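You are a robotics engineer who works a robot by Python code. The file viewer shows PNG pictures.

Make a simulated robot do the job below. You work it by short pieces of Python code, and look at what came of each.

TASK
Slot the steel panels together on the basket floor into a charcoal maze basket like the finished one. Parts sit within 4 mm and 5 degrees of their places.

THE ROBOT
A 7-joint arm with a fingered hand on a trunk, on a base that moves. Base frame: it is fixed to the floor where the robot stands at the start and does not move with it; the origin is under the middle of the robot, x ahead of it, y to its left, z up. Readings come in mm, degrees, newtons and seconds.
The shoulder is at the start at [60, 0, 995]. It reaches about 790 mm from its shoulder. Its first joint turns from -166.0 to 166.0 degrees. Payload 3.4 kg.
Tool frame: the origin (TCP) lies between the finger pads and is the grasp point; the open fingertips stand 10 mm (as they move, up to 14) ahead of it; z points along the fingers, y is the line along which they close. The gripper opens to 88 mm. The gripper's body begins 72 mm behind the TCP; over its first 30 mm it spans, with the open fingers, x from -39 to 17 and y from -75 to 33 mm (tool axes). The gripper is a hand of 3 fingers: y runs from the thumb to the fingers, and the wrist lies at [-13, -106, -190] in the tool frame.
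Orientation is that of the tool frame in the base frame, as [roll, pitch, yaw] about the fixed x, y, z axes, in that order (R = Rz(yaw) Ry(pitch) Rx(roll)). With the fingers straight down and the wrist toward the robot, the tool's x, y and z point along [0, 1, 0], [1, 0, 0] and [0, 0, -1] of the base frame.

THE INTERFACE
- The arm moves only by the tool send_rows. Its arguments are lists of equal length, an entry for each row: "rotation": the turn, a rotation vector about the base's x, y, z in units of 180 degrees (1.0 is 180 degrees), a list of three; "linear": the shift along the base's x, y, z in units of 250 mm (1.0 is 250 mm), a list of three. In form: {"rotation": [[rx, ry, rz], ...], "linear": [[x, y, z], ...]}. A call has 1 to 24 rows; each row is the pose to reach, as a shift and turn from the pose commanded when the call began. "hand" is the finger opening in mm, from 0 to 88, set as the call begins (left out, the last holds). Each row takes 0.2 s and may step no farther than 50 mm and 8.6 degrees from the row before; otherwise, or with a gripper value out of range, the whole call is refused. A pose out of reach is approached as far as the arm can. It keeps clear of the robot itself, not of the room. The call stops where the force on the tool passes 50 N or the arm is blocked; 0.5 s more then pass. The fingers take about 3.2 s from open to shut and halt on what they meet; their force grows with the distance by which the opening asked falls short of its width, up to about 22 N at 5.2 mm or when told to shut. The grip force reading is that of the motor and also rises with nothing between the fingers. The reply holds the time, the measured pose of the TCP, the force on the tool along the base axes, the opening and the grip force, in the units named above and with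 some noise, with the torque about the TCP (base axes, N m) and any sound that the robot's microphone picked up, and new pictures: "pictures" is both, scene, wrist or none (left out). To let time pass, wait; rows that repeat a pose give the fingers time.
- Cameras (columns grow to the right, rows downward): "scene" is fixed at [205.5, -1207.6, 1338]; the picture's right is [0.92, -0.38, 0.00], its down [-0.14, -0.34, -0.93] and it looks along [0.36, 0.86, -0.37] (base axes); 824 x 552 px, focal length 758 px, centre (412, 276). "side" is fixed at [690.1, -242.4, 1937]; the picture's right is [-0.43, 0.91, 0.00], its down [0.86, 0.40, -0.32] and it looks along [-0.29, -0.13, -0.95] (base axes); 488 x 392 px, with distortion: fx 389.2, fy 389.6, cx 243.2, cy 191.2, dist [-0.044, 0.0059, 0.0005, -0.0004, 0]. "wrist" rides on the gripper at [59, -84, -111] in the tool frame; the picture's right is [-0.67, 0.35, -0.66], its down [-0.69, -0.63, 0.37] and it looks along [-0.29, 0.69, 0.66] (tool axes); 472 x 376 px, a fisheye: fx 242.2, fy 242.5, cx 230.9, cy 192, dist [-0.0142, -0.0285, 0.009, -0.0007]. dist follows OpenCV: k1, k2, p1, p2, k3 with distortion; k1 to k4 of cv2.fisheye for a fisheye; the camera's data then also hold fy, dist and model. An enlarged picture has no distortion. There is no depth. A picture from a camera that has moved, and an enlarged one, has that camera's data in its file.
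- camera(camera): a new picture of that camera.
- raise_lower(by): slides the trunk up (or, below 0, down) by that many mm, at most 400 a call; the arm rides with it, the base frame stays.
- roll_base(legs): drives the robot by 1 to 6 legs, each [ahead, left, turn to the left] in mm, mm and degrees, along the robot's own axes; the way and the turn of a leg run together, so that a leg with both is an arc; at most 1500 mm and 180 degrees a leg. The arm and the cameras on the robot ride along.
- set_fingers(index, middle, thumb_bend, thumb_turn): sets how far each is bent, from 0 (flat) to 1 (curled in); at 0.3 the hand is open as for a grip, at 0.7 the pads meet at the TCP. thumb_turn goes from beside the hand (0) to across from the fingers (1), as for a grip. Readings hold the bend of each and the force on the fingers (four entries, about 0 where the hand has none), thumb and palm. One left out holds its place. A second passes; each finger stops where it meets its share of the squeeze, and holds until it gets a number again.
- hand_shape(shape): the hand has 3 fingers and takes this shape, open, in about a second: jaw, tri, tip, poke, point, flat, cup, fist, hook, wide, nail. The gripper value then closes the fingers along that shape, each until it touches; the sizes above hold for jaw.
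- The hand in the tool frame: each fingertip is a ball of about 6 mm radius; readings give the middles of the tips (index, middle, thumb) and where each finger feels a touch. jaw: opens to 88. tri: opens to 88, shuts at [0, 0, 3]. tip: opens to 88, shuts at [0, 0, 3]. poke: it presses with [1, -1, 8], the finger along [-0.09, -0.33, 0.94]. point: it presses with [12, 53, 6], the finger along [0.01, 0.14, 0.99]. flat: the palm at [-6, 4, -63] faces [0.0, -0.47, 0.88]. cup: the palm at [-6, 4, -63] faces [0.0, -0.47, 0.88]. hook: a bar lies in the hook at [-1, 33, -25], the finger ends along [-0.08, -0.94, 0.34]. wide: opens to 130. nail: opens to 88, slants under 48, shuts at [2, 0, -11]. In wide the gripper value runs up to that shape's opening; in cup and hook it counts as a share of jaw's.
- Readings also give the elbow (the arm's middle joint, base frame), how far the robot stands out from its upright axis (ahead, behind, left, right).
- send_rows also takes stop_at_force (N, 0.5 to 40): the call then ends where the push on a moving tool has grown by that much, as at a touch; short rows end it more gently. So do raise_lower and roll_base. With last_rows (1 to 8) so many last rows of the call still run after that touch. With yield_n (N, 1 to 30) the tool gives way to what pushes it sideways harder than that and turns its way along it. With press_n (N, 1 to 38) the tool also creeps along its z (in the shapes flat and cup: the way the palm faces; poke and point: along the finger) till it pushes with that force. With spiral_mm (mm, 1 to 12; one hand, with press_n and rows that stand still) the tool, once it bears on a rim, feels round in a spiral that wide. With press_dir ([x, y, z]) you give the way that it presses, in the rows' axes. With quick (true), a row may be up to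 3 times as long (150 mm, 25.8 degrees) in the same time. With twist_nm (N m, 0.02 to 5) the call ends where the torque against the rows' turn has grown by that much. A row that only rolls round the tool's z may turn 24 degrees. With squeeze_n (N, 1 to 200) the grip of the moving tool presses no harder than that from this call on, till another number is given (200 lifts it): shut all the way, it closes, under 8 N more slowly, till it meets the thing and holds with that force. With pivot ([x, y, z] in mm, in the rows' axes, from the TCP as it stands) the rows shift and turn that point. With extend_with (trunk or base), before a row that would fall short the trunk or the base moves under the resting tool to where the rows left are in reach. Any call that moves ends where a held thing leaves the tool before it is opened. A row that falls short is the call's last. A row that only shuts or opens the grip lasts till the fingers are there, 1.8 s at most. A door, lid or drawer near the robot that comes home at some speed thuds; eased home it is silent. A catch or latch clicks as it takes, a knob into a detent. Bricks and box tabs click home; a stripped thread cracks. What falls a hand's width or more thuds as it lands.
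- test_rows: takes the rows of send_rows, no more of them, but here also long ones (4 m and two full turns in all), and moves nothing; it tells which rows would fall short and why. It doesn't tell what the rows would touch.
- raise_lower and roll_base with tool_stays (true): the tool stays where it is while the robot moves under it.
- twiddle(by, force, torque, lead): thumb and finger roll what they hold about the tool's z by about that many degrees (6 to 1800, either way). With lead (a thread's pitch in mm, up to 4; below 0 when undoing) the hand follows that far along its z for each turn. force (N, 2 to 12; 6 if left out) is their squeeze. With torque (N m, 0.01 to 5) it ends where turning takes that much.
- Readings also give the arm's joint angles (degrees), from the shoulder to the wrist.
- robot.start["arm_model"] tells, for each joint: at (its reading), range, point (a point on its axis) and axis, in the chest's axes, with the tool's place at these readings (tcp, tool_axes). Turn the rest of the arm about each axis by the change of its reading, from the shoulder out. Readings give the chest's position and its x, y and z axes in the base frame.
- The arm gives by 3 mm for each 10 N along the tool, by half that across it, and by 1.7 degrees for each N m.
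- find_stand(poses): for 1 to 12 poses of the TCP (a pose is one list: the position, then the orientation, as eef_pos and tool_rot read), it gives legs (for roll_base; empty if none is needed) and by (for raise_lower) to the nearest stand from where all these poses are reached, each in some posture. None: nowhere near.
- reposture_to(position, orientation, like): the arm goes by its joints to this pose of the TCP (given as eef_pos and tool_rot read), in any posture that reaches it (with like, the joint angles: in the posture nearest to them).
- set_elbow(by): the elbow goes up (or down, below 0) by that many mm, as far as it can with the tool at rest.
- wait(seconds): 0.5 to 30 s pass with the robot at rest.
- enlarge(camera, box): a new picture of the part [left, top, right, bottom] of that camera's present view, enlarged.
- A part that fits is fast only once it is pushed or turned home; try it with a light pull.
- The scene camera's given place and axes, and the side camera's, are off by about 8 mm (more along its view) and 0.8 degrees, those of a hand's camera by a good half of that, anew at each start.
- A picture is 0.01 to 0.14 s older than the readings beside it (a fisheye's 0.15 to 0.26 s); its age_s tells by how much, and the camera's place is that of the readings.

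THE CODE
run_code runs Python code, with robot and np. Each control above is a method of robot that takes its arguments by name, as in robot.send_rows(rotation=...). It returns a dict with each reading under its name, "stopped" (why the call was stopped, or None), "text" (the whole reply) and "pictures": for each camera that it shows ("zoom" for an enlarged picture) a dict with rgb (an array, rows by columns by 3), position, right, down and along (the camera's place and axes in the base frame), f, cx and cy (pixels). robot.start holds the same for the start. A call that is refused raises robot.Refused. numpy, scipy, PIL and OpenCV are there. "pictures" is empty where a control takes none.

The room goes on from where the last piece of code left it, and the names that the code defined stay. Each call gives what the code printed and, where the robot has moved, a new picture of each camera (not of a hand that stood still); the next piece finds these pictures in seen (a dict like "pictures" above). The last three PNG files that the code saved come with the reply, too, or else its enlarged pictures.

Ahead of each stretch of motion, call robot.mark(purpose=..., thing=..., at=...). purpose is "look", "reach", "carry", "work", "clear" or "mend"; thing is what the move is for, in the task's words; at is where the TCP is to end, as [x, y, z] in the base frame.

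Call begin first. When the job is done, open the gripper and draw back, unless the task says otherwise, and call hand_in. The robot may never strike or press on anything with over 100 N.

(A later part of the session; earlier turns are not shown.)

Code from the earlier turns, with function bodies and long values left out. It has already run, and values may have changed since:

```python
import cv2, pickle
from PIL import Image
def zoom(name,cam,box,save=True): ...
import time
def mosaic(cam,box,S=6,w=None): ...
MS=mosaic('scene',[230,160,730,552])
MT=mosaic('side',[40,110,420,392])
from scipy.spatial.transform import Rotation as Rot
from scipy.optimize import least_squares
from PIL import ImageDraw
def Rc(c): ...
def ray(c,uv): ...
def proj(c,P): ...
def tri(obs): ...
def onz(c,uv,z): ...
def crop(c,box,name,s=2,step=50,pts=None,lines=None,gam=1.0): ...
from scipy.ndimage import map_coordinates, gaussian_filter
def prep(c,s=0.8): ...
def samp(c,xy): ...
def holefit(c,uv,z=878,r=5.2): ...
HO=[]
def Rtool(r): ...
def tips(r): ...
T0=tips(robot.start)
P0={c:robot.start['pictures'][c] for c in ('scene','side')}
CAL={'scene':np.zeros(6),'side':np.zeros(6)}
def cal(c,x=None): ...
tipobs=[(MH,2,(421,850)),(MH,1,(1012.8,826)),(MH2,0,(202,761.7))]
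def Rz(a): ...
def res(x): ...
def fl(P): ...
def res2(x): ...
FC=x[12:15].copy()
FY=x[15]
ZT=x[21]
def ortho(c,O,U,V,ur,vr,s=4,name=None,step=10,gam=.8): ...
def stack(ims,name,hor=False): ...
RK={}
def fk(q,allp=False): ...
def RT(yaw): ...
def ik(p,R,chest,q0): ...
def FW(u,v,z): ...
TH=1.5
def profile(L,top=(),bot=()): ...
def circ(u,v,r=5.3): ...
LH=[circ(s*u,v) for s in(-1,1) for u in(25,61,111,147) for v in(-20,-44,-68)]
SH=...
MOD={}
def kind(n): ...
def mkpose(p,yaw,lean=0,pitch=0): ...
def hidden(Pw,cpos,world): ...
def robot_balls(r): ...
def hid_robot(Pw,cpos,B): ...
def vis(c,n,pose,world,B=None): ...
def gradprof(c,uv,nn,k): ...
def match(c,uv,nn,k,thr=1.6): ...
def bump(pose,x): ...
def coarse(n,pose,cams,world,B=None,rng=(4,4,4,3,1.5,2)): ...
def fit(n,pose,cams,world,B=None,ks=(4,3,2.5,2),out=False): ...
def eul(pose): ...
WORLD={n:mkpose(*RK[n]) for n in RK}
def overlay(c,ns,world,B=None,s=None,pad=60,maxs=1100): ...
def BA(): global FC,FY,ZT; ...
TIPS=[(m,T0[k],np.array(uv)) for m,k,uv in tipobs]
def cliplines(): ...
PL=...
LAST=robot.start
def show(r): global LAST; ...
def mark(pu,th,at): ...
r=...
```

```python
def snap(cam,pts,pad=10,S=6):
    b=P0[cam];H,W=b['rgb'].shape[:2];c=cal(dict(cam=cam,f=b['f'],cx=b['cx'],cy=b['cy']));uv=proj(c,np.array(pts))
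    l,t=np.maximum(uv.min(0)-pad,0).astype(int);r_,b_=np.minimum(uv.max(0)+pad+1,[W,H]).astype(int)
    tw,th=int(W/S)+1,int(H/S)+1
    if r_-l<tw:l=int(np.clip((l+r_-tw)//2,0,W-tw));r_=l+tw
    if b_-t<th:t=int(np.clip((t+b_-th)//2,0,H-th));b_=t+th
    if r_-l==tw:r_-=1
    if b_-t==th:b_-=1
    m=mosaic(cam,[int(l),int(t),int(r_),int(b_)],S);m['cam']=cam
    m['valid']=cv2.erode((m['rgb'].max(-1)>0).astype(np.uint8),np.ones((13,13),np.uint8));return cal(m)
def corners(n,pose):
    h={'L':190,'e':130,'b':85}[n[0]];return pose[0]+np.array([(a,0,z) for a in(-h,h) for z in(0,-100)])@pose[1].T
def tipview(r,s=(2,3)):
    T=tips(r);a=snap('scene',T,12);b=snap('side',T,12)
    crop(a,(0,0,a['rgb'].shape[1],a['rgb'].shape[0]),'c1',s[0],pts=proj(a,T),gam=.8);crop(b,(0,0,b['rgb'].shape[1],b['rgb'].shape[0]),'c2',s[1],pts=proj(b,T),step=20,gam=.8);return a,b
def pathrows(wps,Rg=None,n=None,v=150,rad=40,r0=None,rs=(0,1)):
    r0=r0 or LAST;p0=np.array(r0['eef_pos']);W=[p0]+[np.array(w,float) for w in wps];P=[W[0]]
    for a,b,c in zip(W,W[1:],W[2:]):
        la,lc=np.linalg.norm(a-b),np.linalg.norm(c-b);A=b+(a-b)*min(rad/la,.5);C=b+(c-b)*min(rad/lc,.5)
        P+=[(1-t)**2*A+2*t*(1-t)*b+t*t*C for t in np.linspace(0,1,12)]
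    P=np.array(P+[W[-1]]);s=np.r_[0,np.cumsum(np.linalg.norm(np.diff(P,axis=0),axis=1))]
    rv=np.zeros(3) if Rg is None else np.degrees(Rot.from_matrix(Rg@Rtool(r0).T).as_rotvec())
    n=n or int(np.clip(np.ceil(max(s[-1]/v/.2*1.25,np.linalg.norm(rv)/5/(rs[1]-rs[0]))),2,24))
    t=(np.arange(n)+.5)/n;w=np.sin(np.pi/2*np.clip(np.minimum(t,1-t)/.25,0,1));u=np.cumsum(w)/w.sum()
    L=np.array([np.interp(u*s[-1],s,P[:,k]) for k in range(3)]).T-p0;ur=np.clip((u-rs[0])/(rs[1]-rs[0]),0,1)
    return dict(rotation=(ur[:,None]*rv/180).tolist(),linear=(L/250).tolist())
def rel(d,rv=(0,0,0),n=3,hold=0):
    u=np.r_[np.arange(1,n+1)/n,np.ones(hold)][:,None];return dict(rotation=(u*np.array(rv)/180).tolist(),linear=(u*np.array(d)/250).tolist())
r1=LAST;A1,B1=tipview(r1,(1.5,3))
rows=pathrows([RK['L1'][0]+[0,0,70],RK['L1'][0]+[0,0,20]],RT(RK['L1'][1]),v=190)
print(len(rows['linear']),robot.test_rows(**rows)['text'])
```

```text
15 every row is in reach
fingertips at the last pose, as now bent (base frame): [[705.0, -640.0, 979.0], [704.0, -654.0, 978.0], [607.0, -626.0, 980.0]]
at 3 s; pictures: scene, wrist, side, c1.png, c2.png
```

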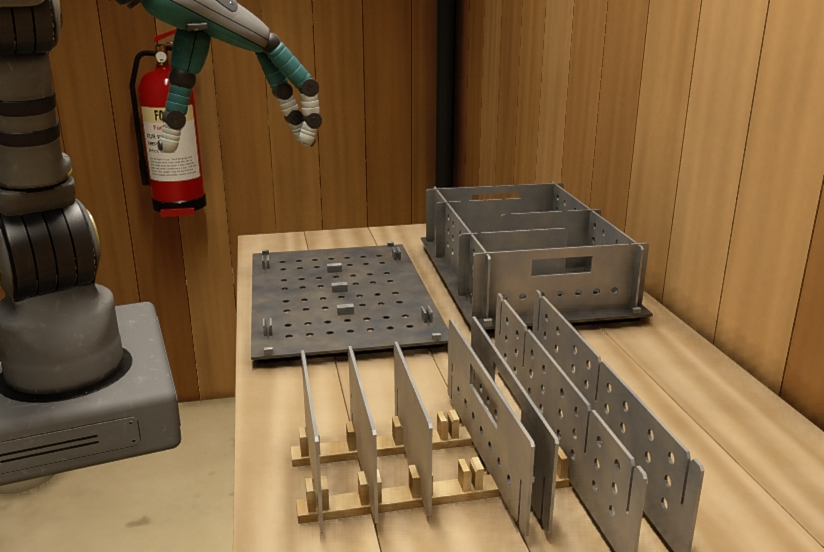

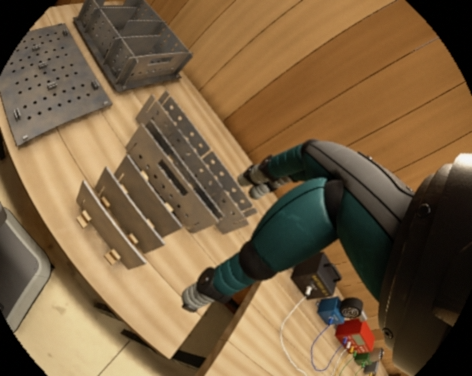

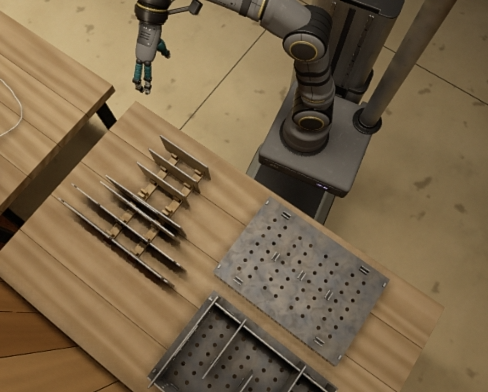

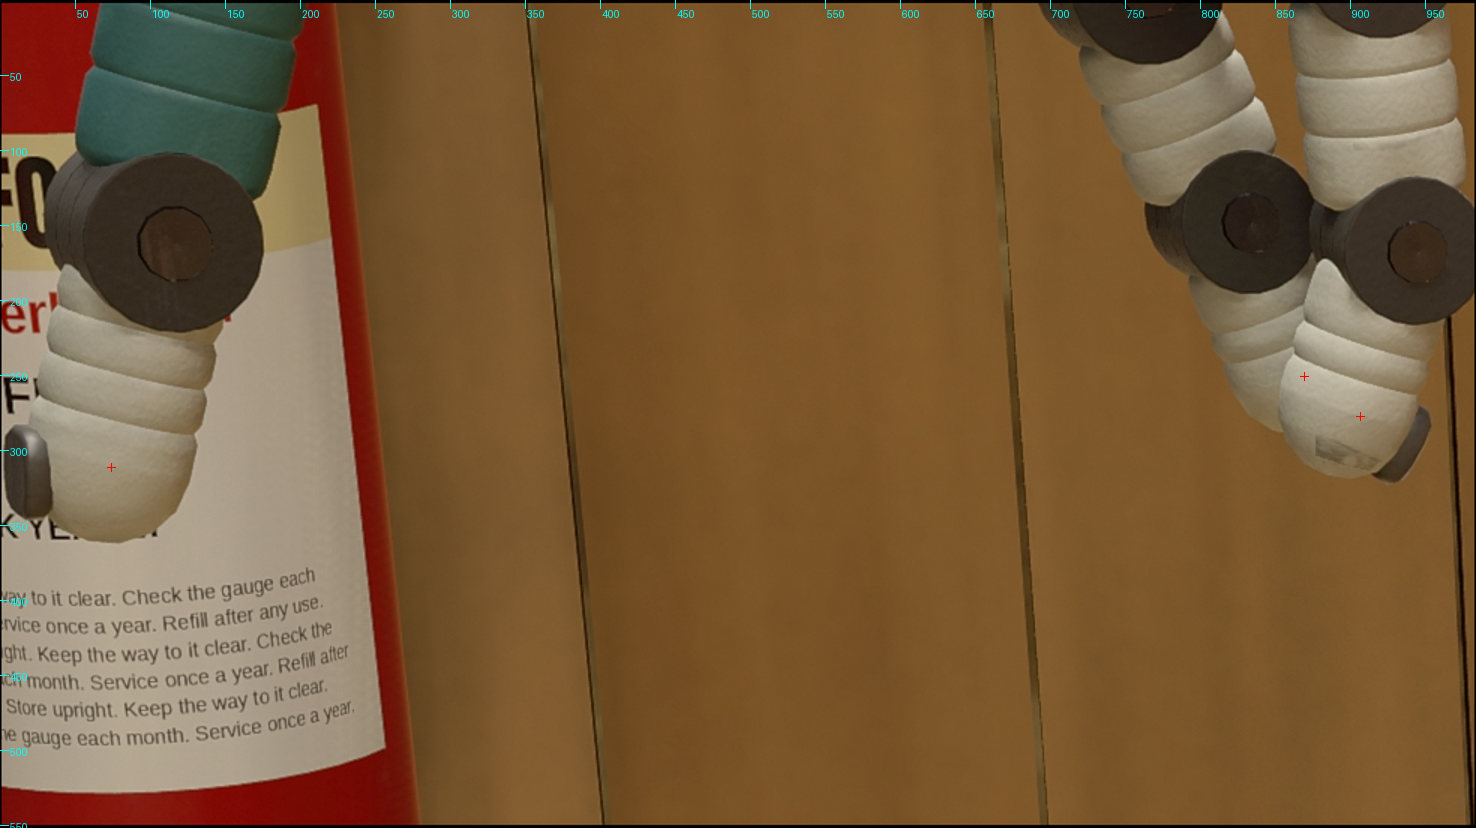

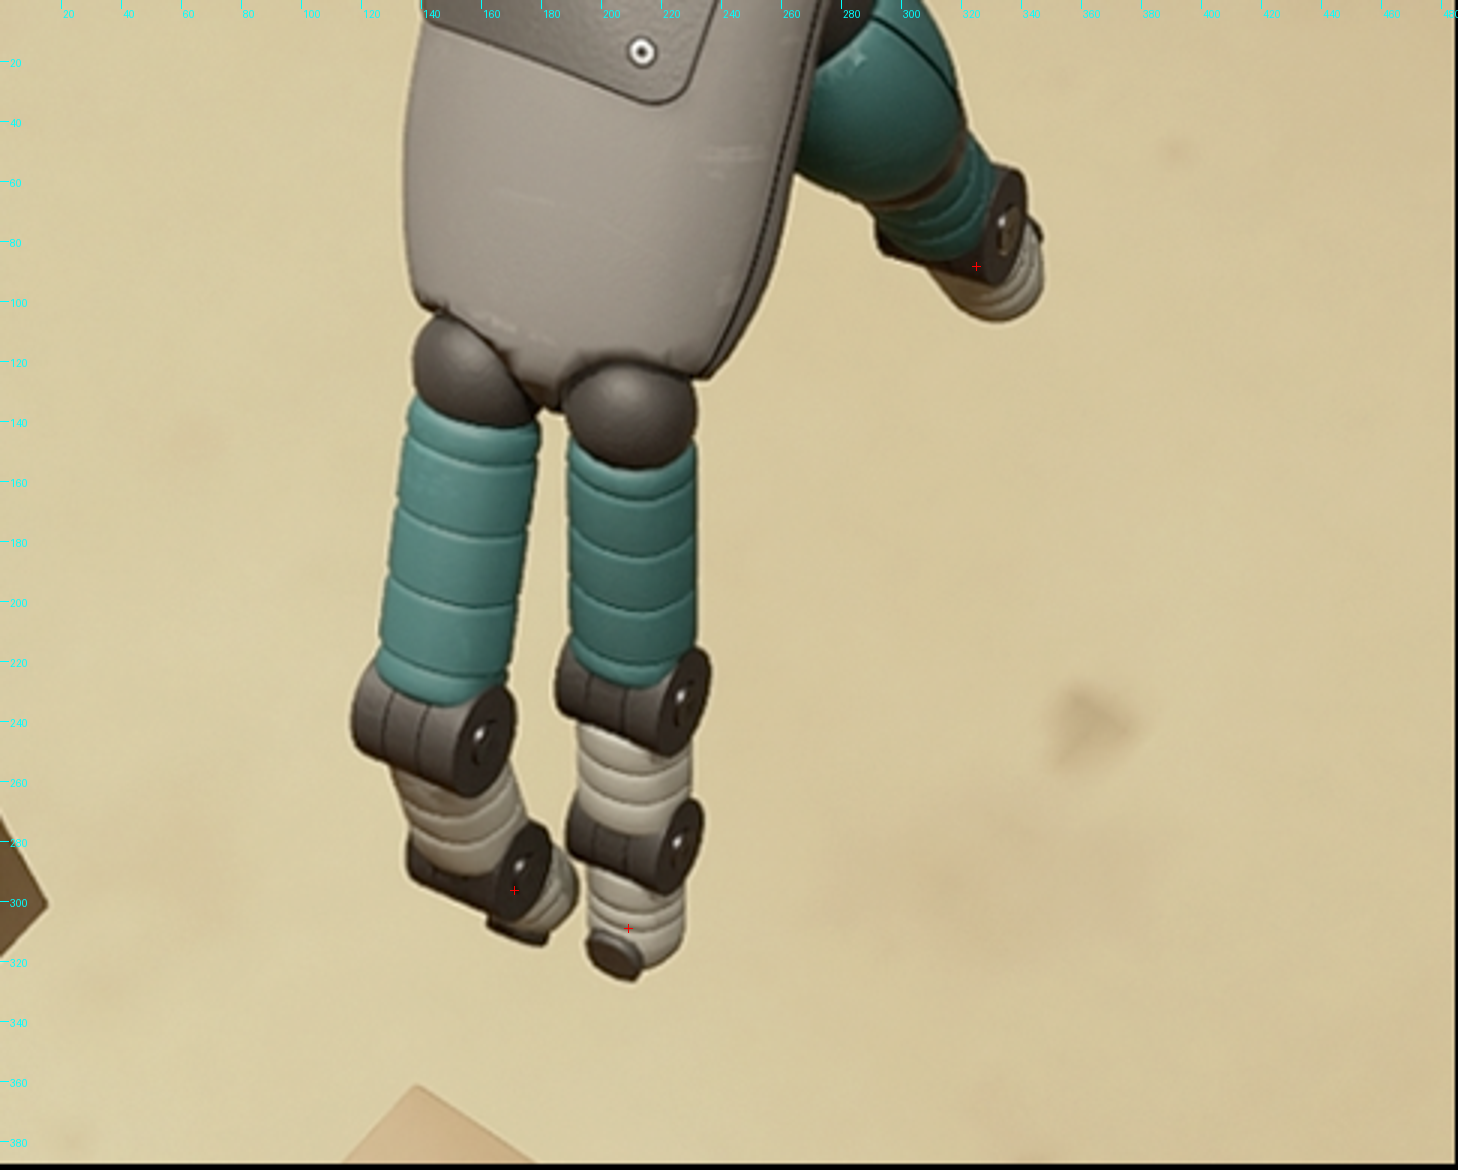

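```python
T1=tips(r1)
TIPS+=[(A1,T1[2],np.array([75,308.5])),(A1,T1[1],np.array([899,273.])),(B1,T1[2],np.array([331,90.3])),(B1,T1[0],np.array([212,307.7])),(B1,T1[1],np.array([177.5,295]))]
BA()
mark('reach','long steel panel with the middle slot',RK['L1'][0]+[0,0,-18])
rows=pathrows([RK['L1'][0]+[0,0,70],RK['L1'][0]+[0,0,20]],RT(RK['L1'][1]),v=190)
r2=show(robot.send_rows(hand=24,**rows));A2,B2=tipview(r2,(1.6,2.6))
```

```text
[  4.6    2.98 -10.49  -0.03   0.02   0.11   0.93  -2.36   1.47  -0.09  -0.12  -0.33] [ 524.02 -152.06  869.35  -11.76  960.36    0.02] 
 [[ 361.46 -581.78   79.25]
 [ 410.54 -591.1    79.24]
 [ 459.63 -600.44   79.24]
 [ 533.62 -614.57   80.46]
 [ 557.82 -619.03   79.24]
 [ 606.85 -628.41   79.23]
 [ 656.02 -637.64   79.23]] 0.3281422180710065 [-1.47 -1.04  0.88 -0.17  1.78  0.94 -2.08  0.07  0.64  0.76 -1.03 -0.79  0.3   0.8  -1.37  0.77]
{'stopped': None, 'time_s': 6.8, 'eef_pos': [658.0, -637.2, 980.4], 'tool_rot': [180.0, -0.2, 79.0], 'force': [-0.7, -0.1, 0.4], 'wrist_torque': [-0.02, 0.02, -0.03], 'gripper_width': 22.0, 'grasp_force': 0.0, 'finger forces': [0.0, 0.0, 0.0, 0.1, 0.0, 0.0], 'fingertips': [[4.7, 18.6, 3.7], [-8.7, 17.5, 2.7], [-0.1, -18.4, 3.2]], 'joint angles': [39.3, 48.4, 2.2, 52.2, 20.0, 47.6, -36.7]}
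["joints allow a turn about the tool's z of: [80.0, -20.0]"]
at 7 s; pictures: scene, wrist, side, c1.png, c2.png
```

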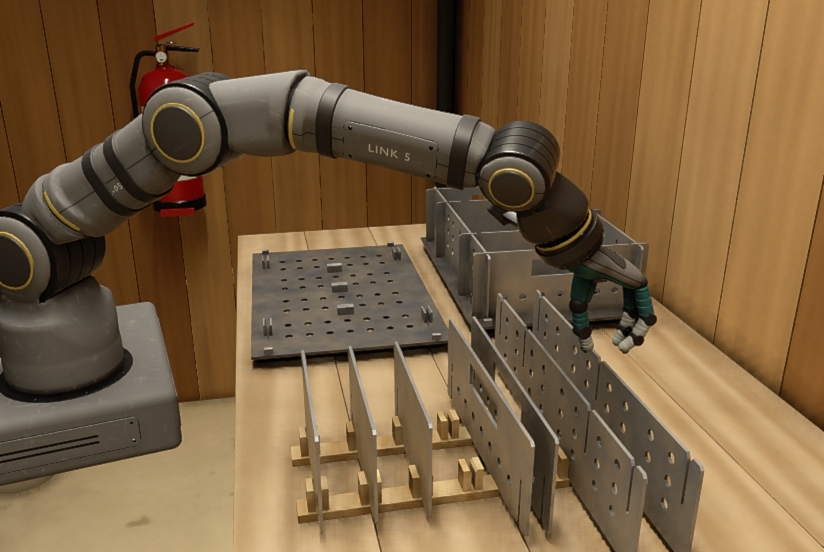

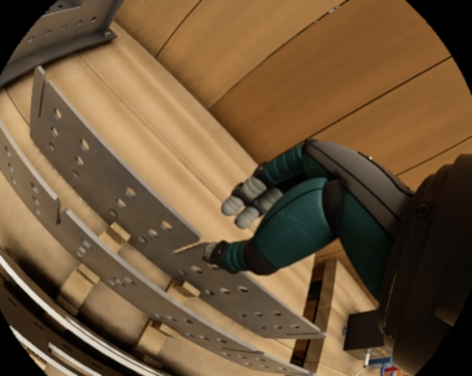

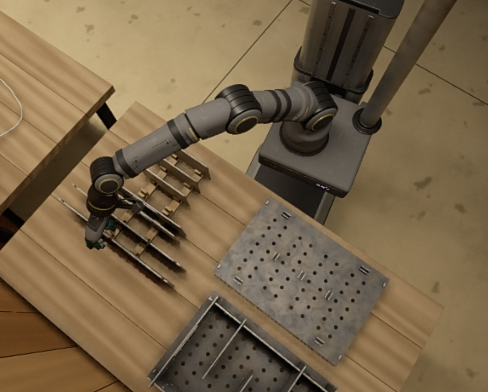

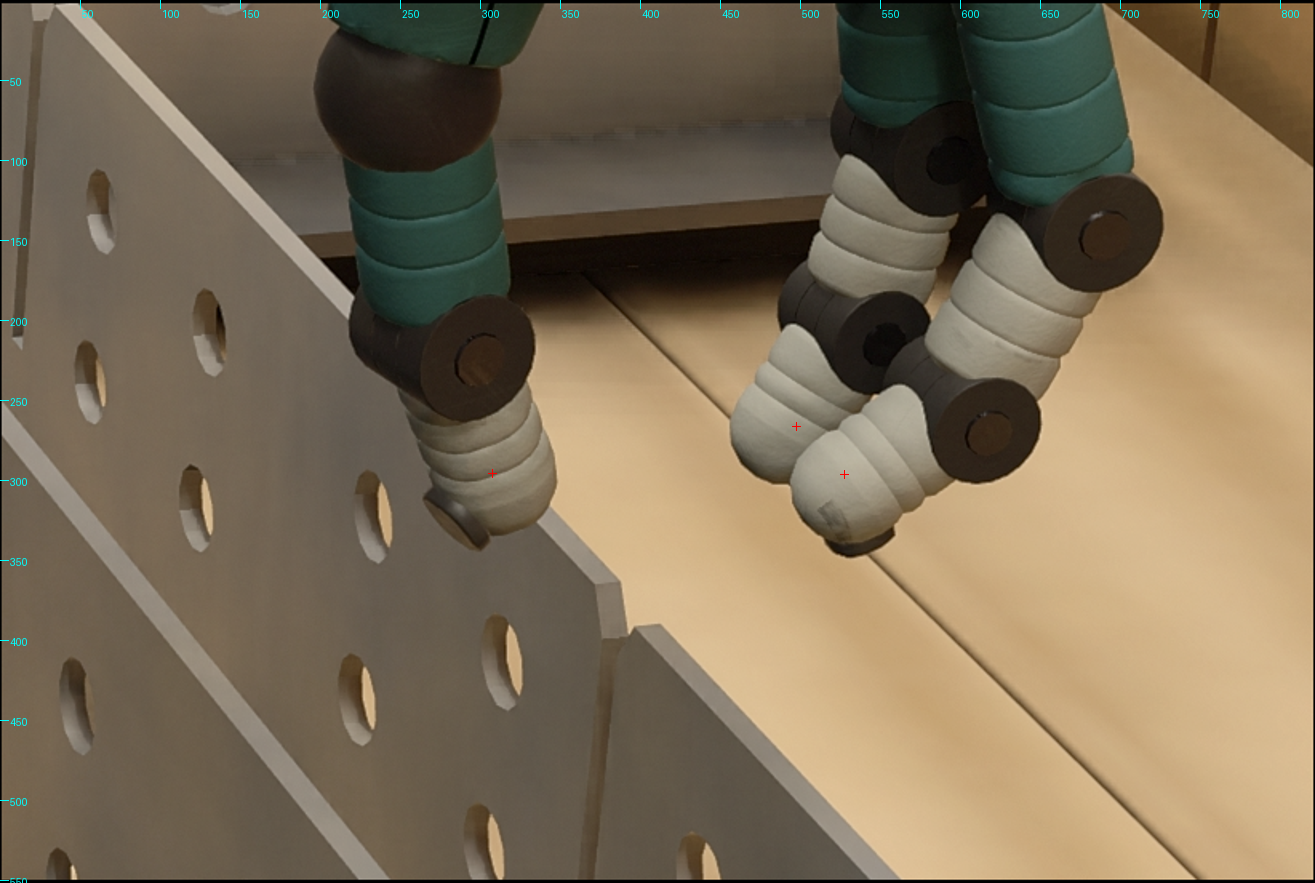

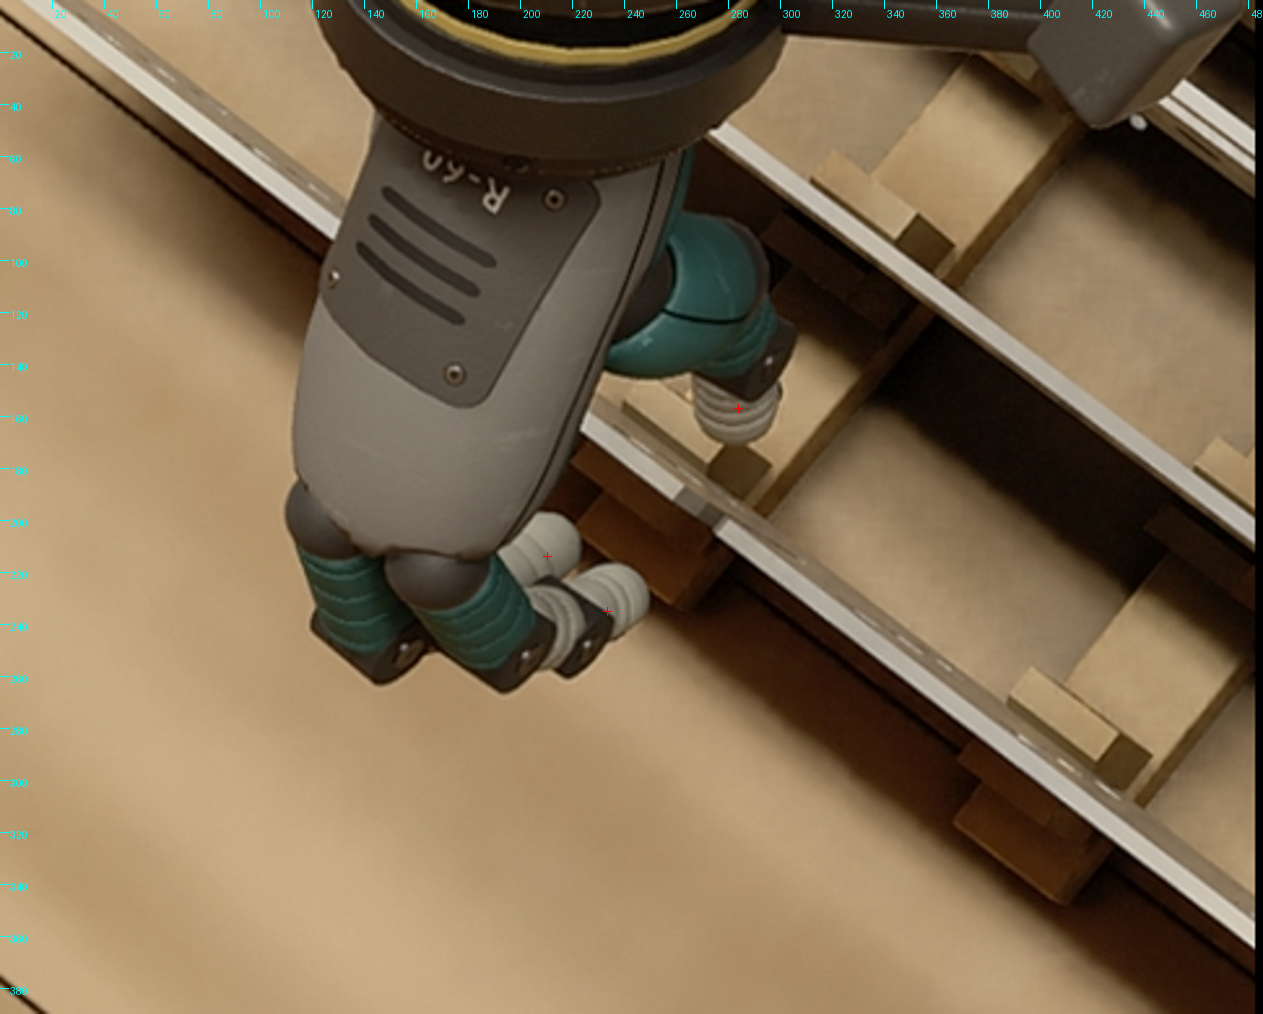

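```python
rs=[robot.camera(camera='side') for i in range(5)]
print(rs[0]['text']);print([x.get('eef_pos') for x in rs]);print([x.get('tool_rot') for x in rs])
print([robot.camera(camera='wrist')['pictures']['wrist']['position'] for i in range(4)])
print([robot.test_rows(**rel([0,0,0],n=1))['text'] for i in range(2)])
```

```text
taken
[None, None, None, None, None]
[None, None, None, None, None]
[array([ 585.4, -564.3, 1091.4]), array([ 585.4, -564.3, 1091.4]), array([ 585.4, -564.3, 1091.4]), array([ 585.4, -564.3, 1091.4])]
['every row is in reach\nfingertips at the last pose, as now bent (base frame): [[675.0, -635.0, 977.0], [673.0, -649.0, 978.0], [639.0, -633.0, 978.0]]', 'every row is in reach\nfingertips at the last pose, as now bent (base frame): [[675.0, -635.0, 977.0], [673.0, -649.0, 978.0], [639.0, -633.0, 978.0]]']
at 7 s; pictures: scene, wrist, side
```

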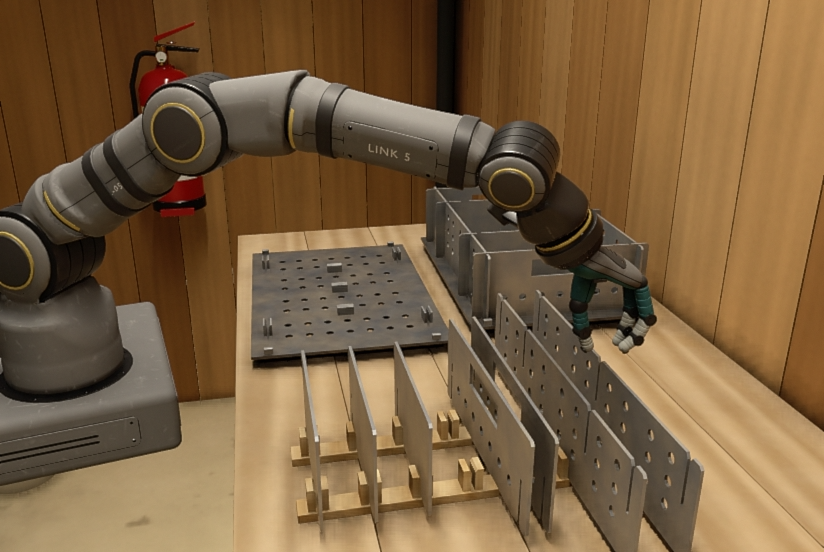

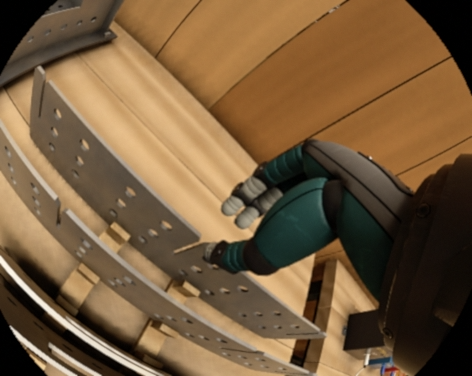

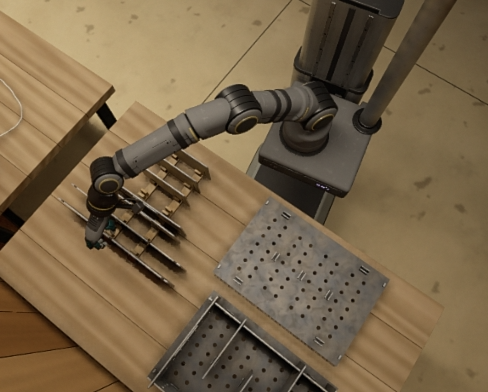

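```python
o={2:((307.3,294.2),(282.4,155)),1:((528.6,303.5),(209.7,210)),0:((490,268.6),(235.5,230))}
T2=tips(r2);E=[]
for k,(a,b) in o.items():
    P,e=tri([(A2,a),(B2,b)]);print(k,P-T2[k],np.round(e,2),(P-WORLD['L1'][0])@WORLD['L1'][1]);E.append(P-T2[k])
tcp=np.array(r2['eef_pos'])+np.mean(E,0);print(tcp,(tcp-WORLD['L1'][0])@WORLD['L1'][1])
w=robot.camera(camera='wrist')['pictures']['wrist'];w0=robot.start['pictures']['wrist']
print((w['position']-r2['eef_pos'])@Rtool(r2),(w0['position']-robot.start['eef_pos'])@Rtool(robot.start))
```

```text
2 [-0.51 -0.66  0.7 ] [0.11 0.11] [ 0.04 16.92 17.54]
1 [-1.03 -1.35 -0.51] [0.25 0.25] [ -9.47 -18.57  16.8 ]
0 [-2.01 -0.28  0.06] [0.19 0.19] [  4.8  -18.56  16.41]
[ 656.82 -637.96  980.48] [-0.16 -0.84 20.12]
[  58.09  -85.18 -110.8 ] [  58.65  -85.8  -110.6 ]
at 7 s; pictures: none, as the robot has not moved
```

```python
CMD=[tcp.copy(),RT(79.1)]
def asr(): return dict(eef_pos=CMD[0],tool_rot=Rot.from_matrix(CMD[1]).as_euler('xyz',degrees=True))
def send(rows,**kw):
    r=show(robot.send_rows(**rows,**kw))
    if r['stopped']: CMD[0]=np.array(r['eef_pos']);CMD[1]=Rtool(r)
    else:
        CMD[0]=CMD[0]+250*np.array(rows['linear'][-1]);CMD[1]=Rot.from_rotvec(np.pi*np.array(rows['rotation'][-1])).as_matrix()@CMD[1]
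    print('cmd',CMD[0],asr()['tool_rot']);return r
def go(wps,Rg=None,n=None,v=150,rad=40,rs=(0,1),**kw): return send(pathrows(wps,Rg,n,v,rad,asr(),rs),**kw)
r=go([WORLD['L1'][0]+[0,0,-18]],RT(RK['L1'][1]),n=5)
if not r['stopped']: r=send(rel([0,0,0],n=1),hand=0)
print(r['text'])
def look(n,guess,r=None,co=False,img=True,extra=()):
    r=r or LAST;pts=np.r_[corners(n,guess),tips(r)] if np.linalg.norm(np.array(r['eef_pos'])-guess[0])<80 else corners(n,guess)
    if len(extra):pts=np.r_[pts,np.array(extra)]
    cams=[snap('scene',pts,12),snap('side',pts,8)];B=robot_balls(r);p=guess
    if co:p=coarse(n,p,cams,WORLD,B)
    p,q=fit(n,p,cams,WORLD,B);WORLD[n]=p;print(n,p[0],eul(p),q)
    if img:stack([overlay(c,[n],WORLD,B,maxs=1000) for c in cams],'c1',True)
    return cams
C=look('L1',WORLD['L1'],co=True)
```

```text
{'stopped': None, 'time_s': 8.3, 'eef_pos': [656.4, -636.7, 942.0], 'tool_rot': [179.9, -0.2, 79.0], 'force': [0.4, -0.4, -0.5], 'wrist_torque': [-0.04, -0.02, 0.01], 'gripper_width': 22.0, 'grasp_force': 0.1, 'finger forces': [0.1, 0.0, 0.0, 0.0, 0.0, 0.1], 'fingertips': [[4.7, 18.6, 3.7], [-8.7, 17.5, 2.7], [-0.1, -18.4, 3.2]], 'joint angles': [40.1, 49.6, 3.4, 57.2, 21.0, 41.7, -39.4]}
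["joints allow a turn about the tool's z of: [80.0, -20.0]"]
cmd [ 656.02 -637.64  942.36] [180.     0.    79.23]
{'stopped': None, 'time_s': 10.3, 'eef_pos': [656.6, -636.9, 941.7], 'tool_rot': [179.9, -0.3, 79.0], 'force': [0.3, -0.1, -2.3], 'wrist_torque': [0.02, -0.02, 0.0], 'gripper_width': 0.0, 'grasp_force': 22.2, 'finger forces': [15.1, 5.4, 0.0, 0.1, 21.4, 0.1], 'fingertips': [[4.9, 3.4, 4.5], [-8.3, 4.8, 1.5], [-0.4, -6.5, 2.6]], 'joint angles': [40.1, 49.6, 3.5, 57.2, 21.0, 41.7, -39.4]}
['mean force: [0.13, -0.03, 0.05]', 'touch: [[5.3, 0.5, 3.8], [-7.1, 1.8, 2.4], [-0.5, -1.7, 1.8]]', "joints allow a turn about the tool's z of: [80.0, -20.0]"]
cmd [ 656.02 -637.64  942.36] [180.     0.    79.23]
time_s: 10.3
eef_pos: [656.6, -636.9, 941.7]
tool_rot: [179.9, -0.3, 79.0]
force: [0.3, -0.1, -2.3]
mean force: [0.13, -0.03, 0.05]
wrist_torque: [0.02, -0.02, 0.0]
gripper_width: 0.0
grasp_force: 22.2
shape: jaw
bend: [0.69, 0.71, 0.71, 1.0]
finger forces: [15.1, 5.4, 0.0, 0.1, 21.4, 0.1]
fingertips: [[4.9, 3.4, 4.5], [-8.3, 4.8, 1.5], [-0.4, -6.5, 2.6]]
touch: [[5.3, 0.5, 3.8], [-7.1, 1.8, 2.4], [-0.5, -1.7, 1.8]]
joint angles: [40.1, 49.6, 3.5, 57.2, 21.0, 41.7, -39.4]
elbow: [306.0, -445.0, 1187.6]
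joints allow a turn about the tool's z of: [80.0, -20.0]
trunk travel left (down, up): [-518.0, 72.0]
robot x, y, heading: [73.4, -305.1, 0.1]
stands out: [620.0, 256.0, 266.0, 385.0]
chest position: [73.9, -303.4, 1045.7]
chest axes: [[1.0, 0.0013, -0.0002], [-0.0013, 1.0, 0.0002], [0.0002, -0.0002, 1.0]]
L1 [ 655.68 -637.43  960.21] [-0.25  0.01 79.24] ([(469, 483), (525, 627)], 0.34)
at 10 s; pictures: scene, wrist, side, c1.png
```

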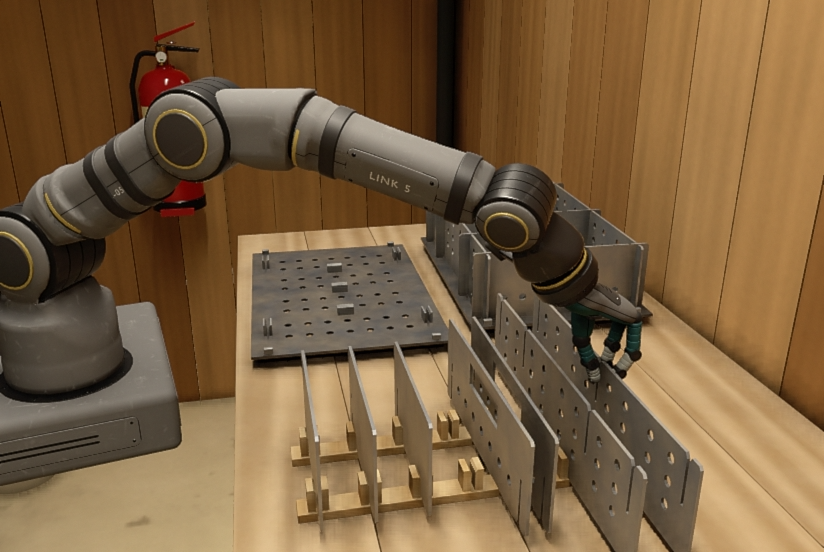

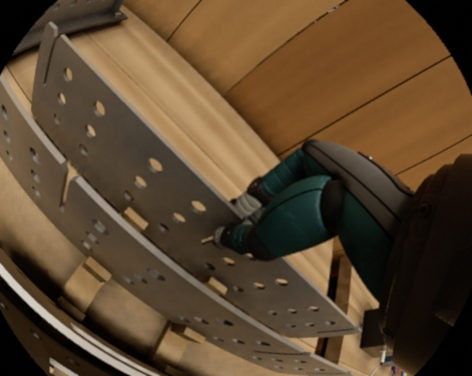

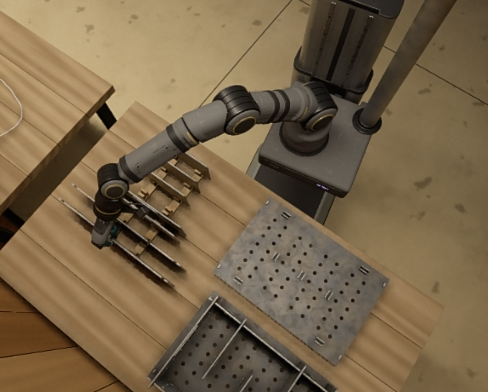

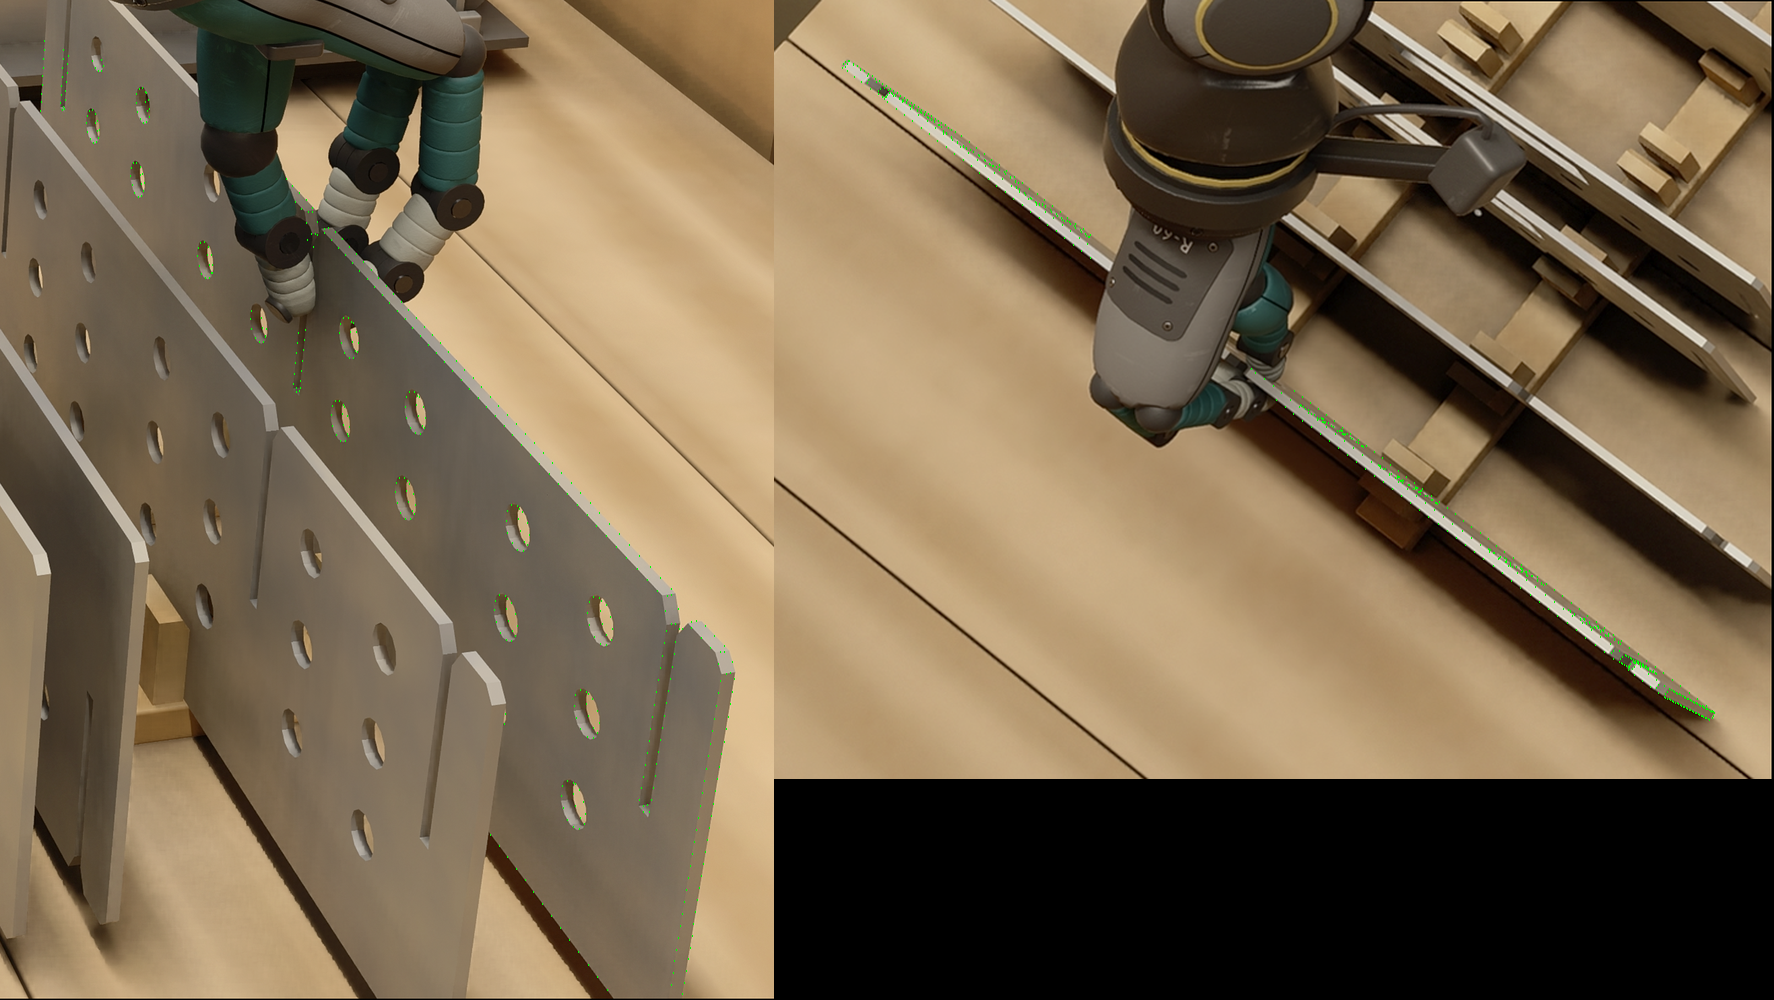

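```python
def setgrip(n):
    global GR;GR=((WORLD[n][0]-CMD[0])@CMD[1],CMD[1].T@WORLD[n][1])
def held(): return (CMD[0]+CMD[1]@GR[0],CMD[1]@GR[1])
setgrip('L1')
mark('carry','long steel panel with the middle slot',PL['L1'][0]+[0,0,-18])
r=go([CMD[0]+[0,0,38]],n=8)
print(held()[0]);C=look('L1',held(),co=True)
```

```text
{'stopped': None, 'time_s': 12.2, 'eef_pos': [657.2, -636.4, 982.2], 'tool_rot': [180.0, -0.2, 79.0], 'force': [0.5, 0.4, -8.0], 'wrist_torque': [0.01, -0.01, 0.01], 'gripper_width': 0.0, 'grasp_force': 22.0, 'finger forces': [14.2, 5.2, 0.1, 0.0, 20.3, 0.0], 'fingertips': [[5.1, 4.0, 3.9], [-8.1, 5.1, 3.1], [-0.4, -6.5, 2.6]], 'joint angles': [39.4, 47.9, 2.3, 52.7, 19.9, 47.5, -36.7]}
['touch: [[4.1, 1.2, 3.7], [-9.5, 1.2, 3.3], [-0.8, -2.1, 2.6]]', "joints allow a turn about the tool's z of: [80.0, -20.0]"]
cmd [ 656.02 -637.64  980.36] [180.     0.    79.23]
[ 655.68 -637.43  998.21]
L1 [ 657.02 -635.9   998.8 ] [-1.61  0.2  80.83] ([(195, 721), (623, 696)], 0.15)
at 12 s; pictures: scene, wrist, side, c1.png
```

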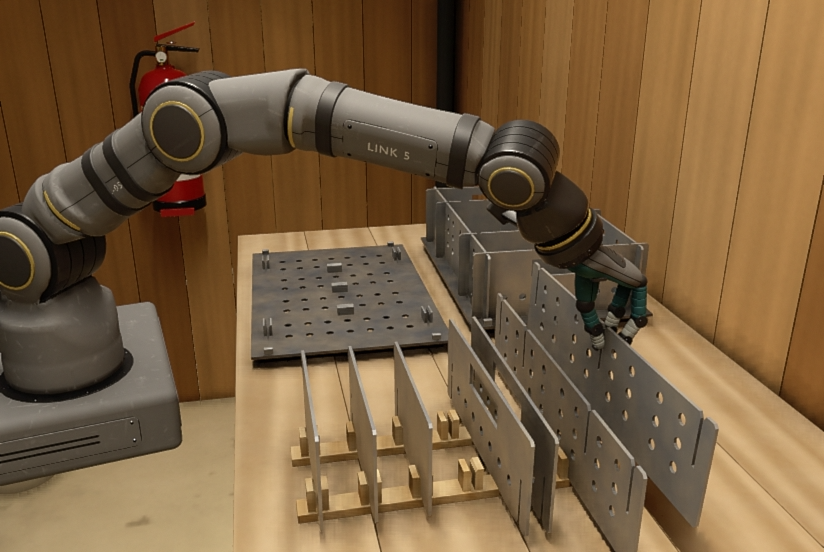

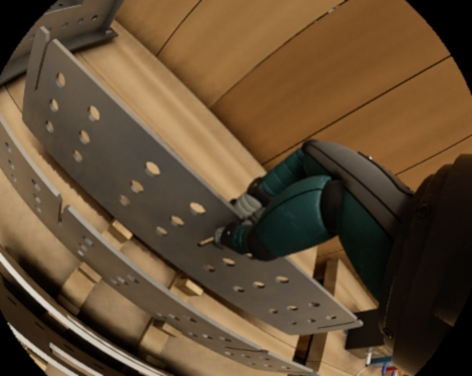

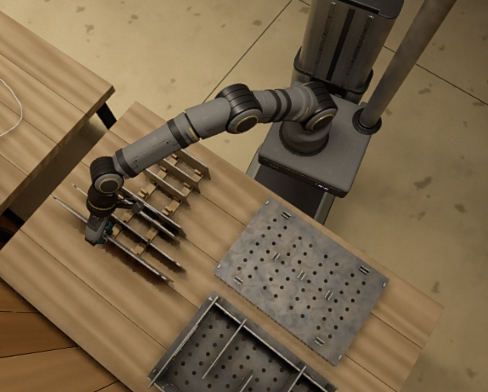

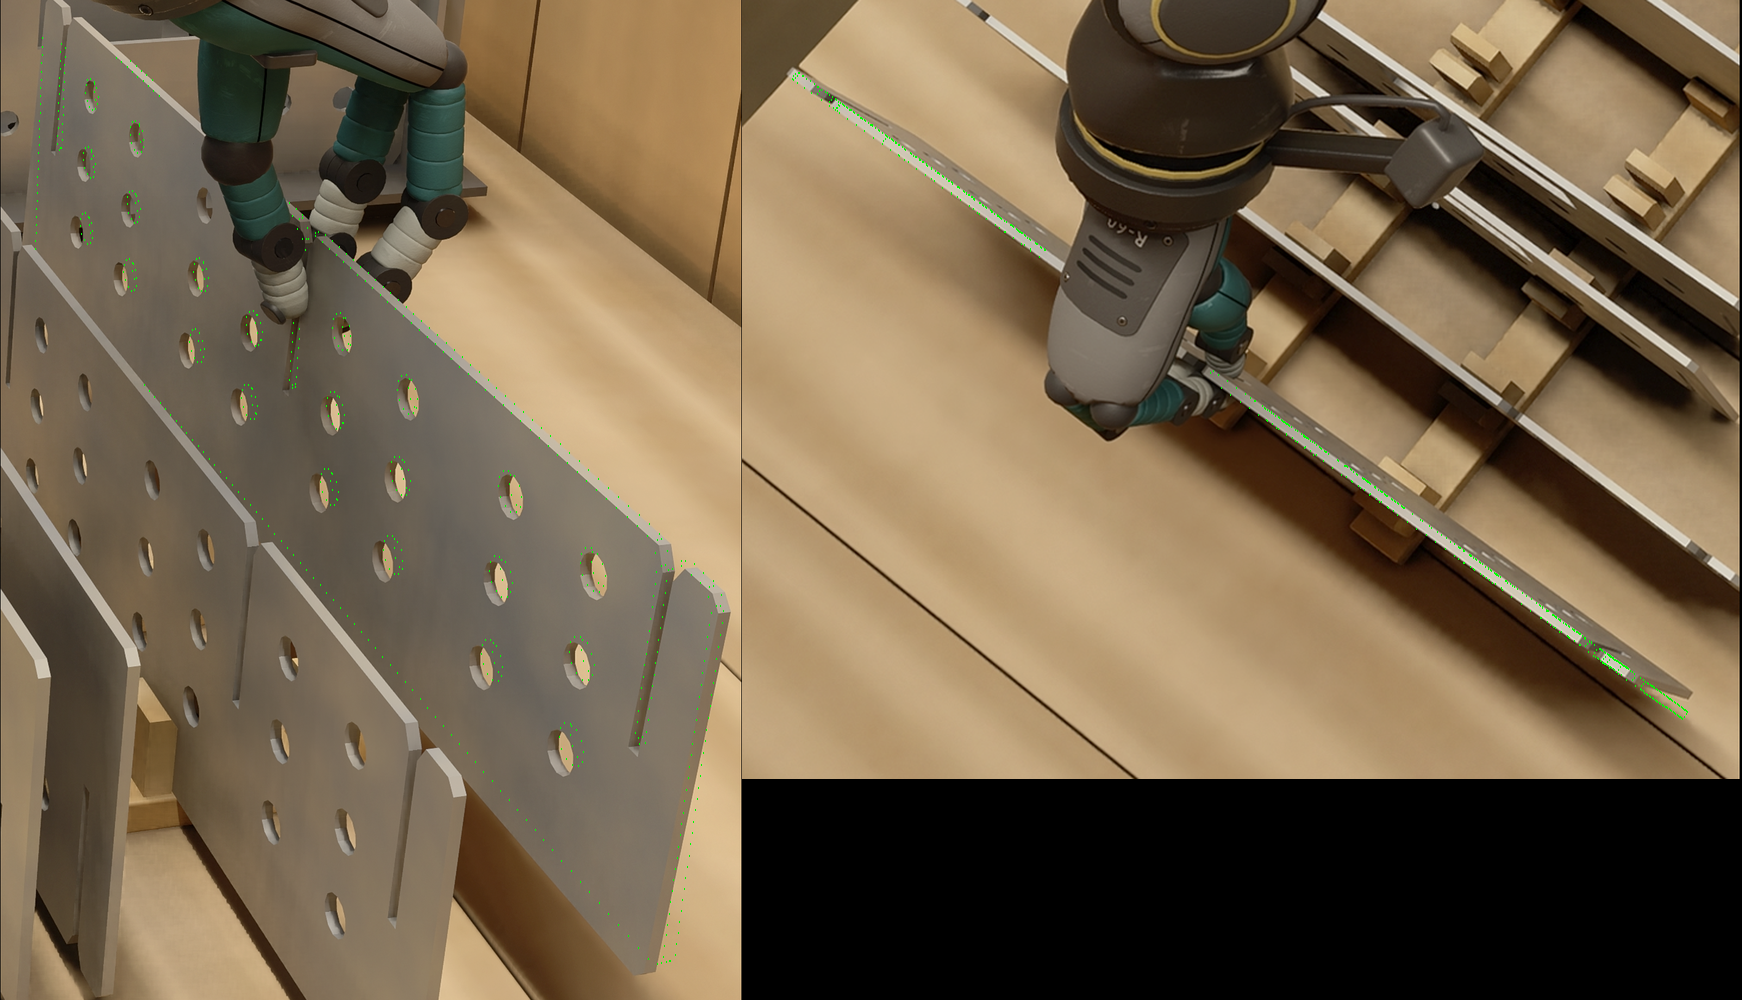

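```python
from scipy.optimize import differential_evolution
def coarse(n,pose,cams,world,B=None,rng=(4,4,4,8,2,4),seed=1,blur=(10,5)):
    dat=[]
    for c in cams:
        P,uv,nn=vis(c,n,pose,world,B)
        if len(P)==0: continue
        sc=c['cam']=='scene';s,g=gradprof(c,uv,nn,110 if sc else 55);g=gaussian_filter(np.clip(g-1,0,5),(0,blur[0] if sc else blur[1]));g[:,0]=g[:,-1]=0
        dat.append((c,Rc(c),P,uv,nn,s,g,2.5 if sc else 1))
    def cost(X):
        X=np.atleast_2d(X.T);p=pose[0]+X[:,:3]@pose[1].T;R=pose[1]@Rot.from_rotvec(np.radians(X[:,3:])).as_matrix();t=0
        for c,Rm,P,uv,nn,s,g,w in dat:
            q=(P@R.transpose(0,2,1)+p[:,None]-c['position'])@Rm.T;U=c['f']*q[...,:2]/q[...,2:]+[c['cx'],c['cy']]
            o=((U-uv)*nn).sum(-1);i=np.clip(np.round((o-s[0])*4).astype(int),0,len(s)-1);t=t-w*g[np.arange(i.shape[1]),i].mean(1)
        return t
    s=differential_evolution(cost,[(-a,a) for a in rng],popsize=50,maxiter=150,tol=.003,seed=seed,polish=False,x0=np.zeros(6),vectorized=True,updating='deferred',strategy='randtobest1bin');return bump(pose,s.x)
def solve(n,guess,cams,B,rng=(4,4,4,8,2,4)):
    sc=lambda q:np.mean([a/b for a,b in q[0]])
    best=fit(n,guess,cams,WORLD,B)
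    for seed in range(6):
        if min(a/b for a,b in best[1][0])>.8:break
        t=fit(n,coarse(n,guess if seed%2==0 else best[0],cams,WORLD,B,rng,seed),cams,WORLD,B)
        if sc(t[1])>sc(best[1]):best=t
    return best
def look(n,guess,r=None,img=True,extra=(),rng=(4,4,4,8,2,4)):
    r=r or LAST;pts=np.r_[corners(n,guess),tips(r)] if np.linalg.norm(np.array(r['eef_pos'])-guess[0])<80 else corners(n,guess)
    if len(extra):pts=np.r_[pts,np.array(extra)]
    cams=[snap('scene',pts,14),snap('side',pts,9)];B=robot_balls(r)
    p,q=solve(n,guess,cams,B,rng);WORLD[n]=p;print(n,p[0],eul(p),q)
    if img:stack([overlay(c,[n],WORLD,B,maxs=900,pad=90) for c in cams],'c1',True)
    return cams
t0=time.time();B=robot_balls(LAST);p,q=solve('L1',held(),C,B);WORLD['L1']=p;print(p[0],eul(p),q,time.time()-t0)
stack([overlay(c,['L1'],WORLD,B,maxs=900) for c in C],'c1',True)
```

```text
[ 656.68 -638.37  998.73] [ 2.12  0.17 80.86] ([(674, 692), (555, 630)], 0.34) 2.3138515949249268
at 12 s; pictures: c1.png
```

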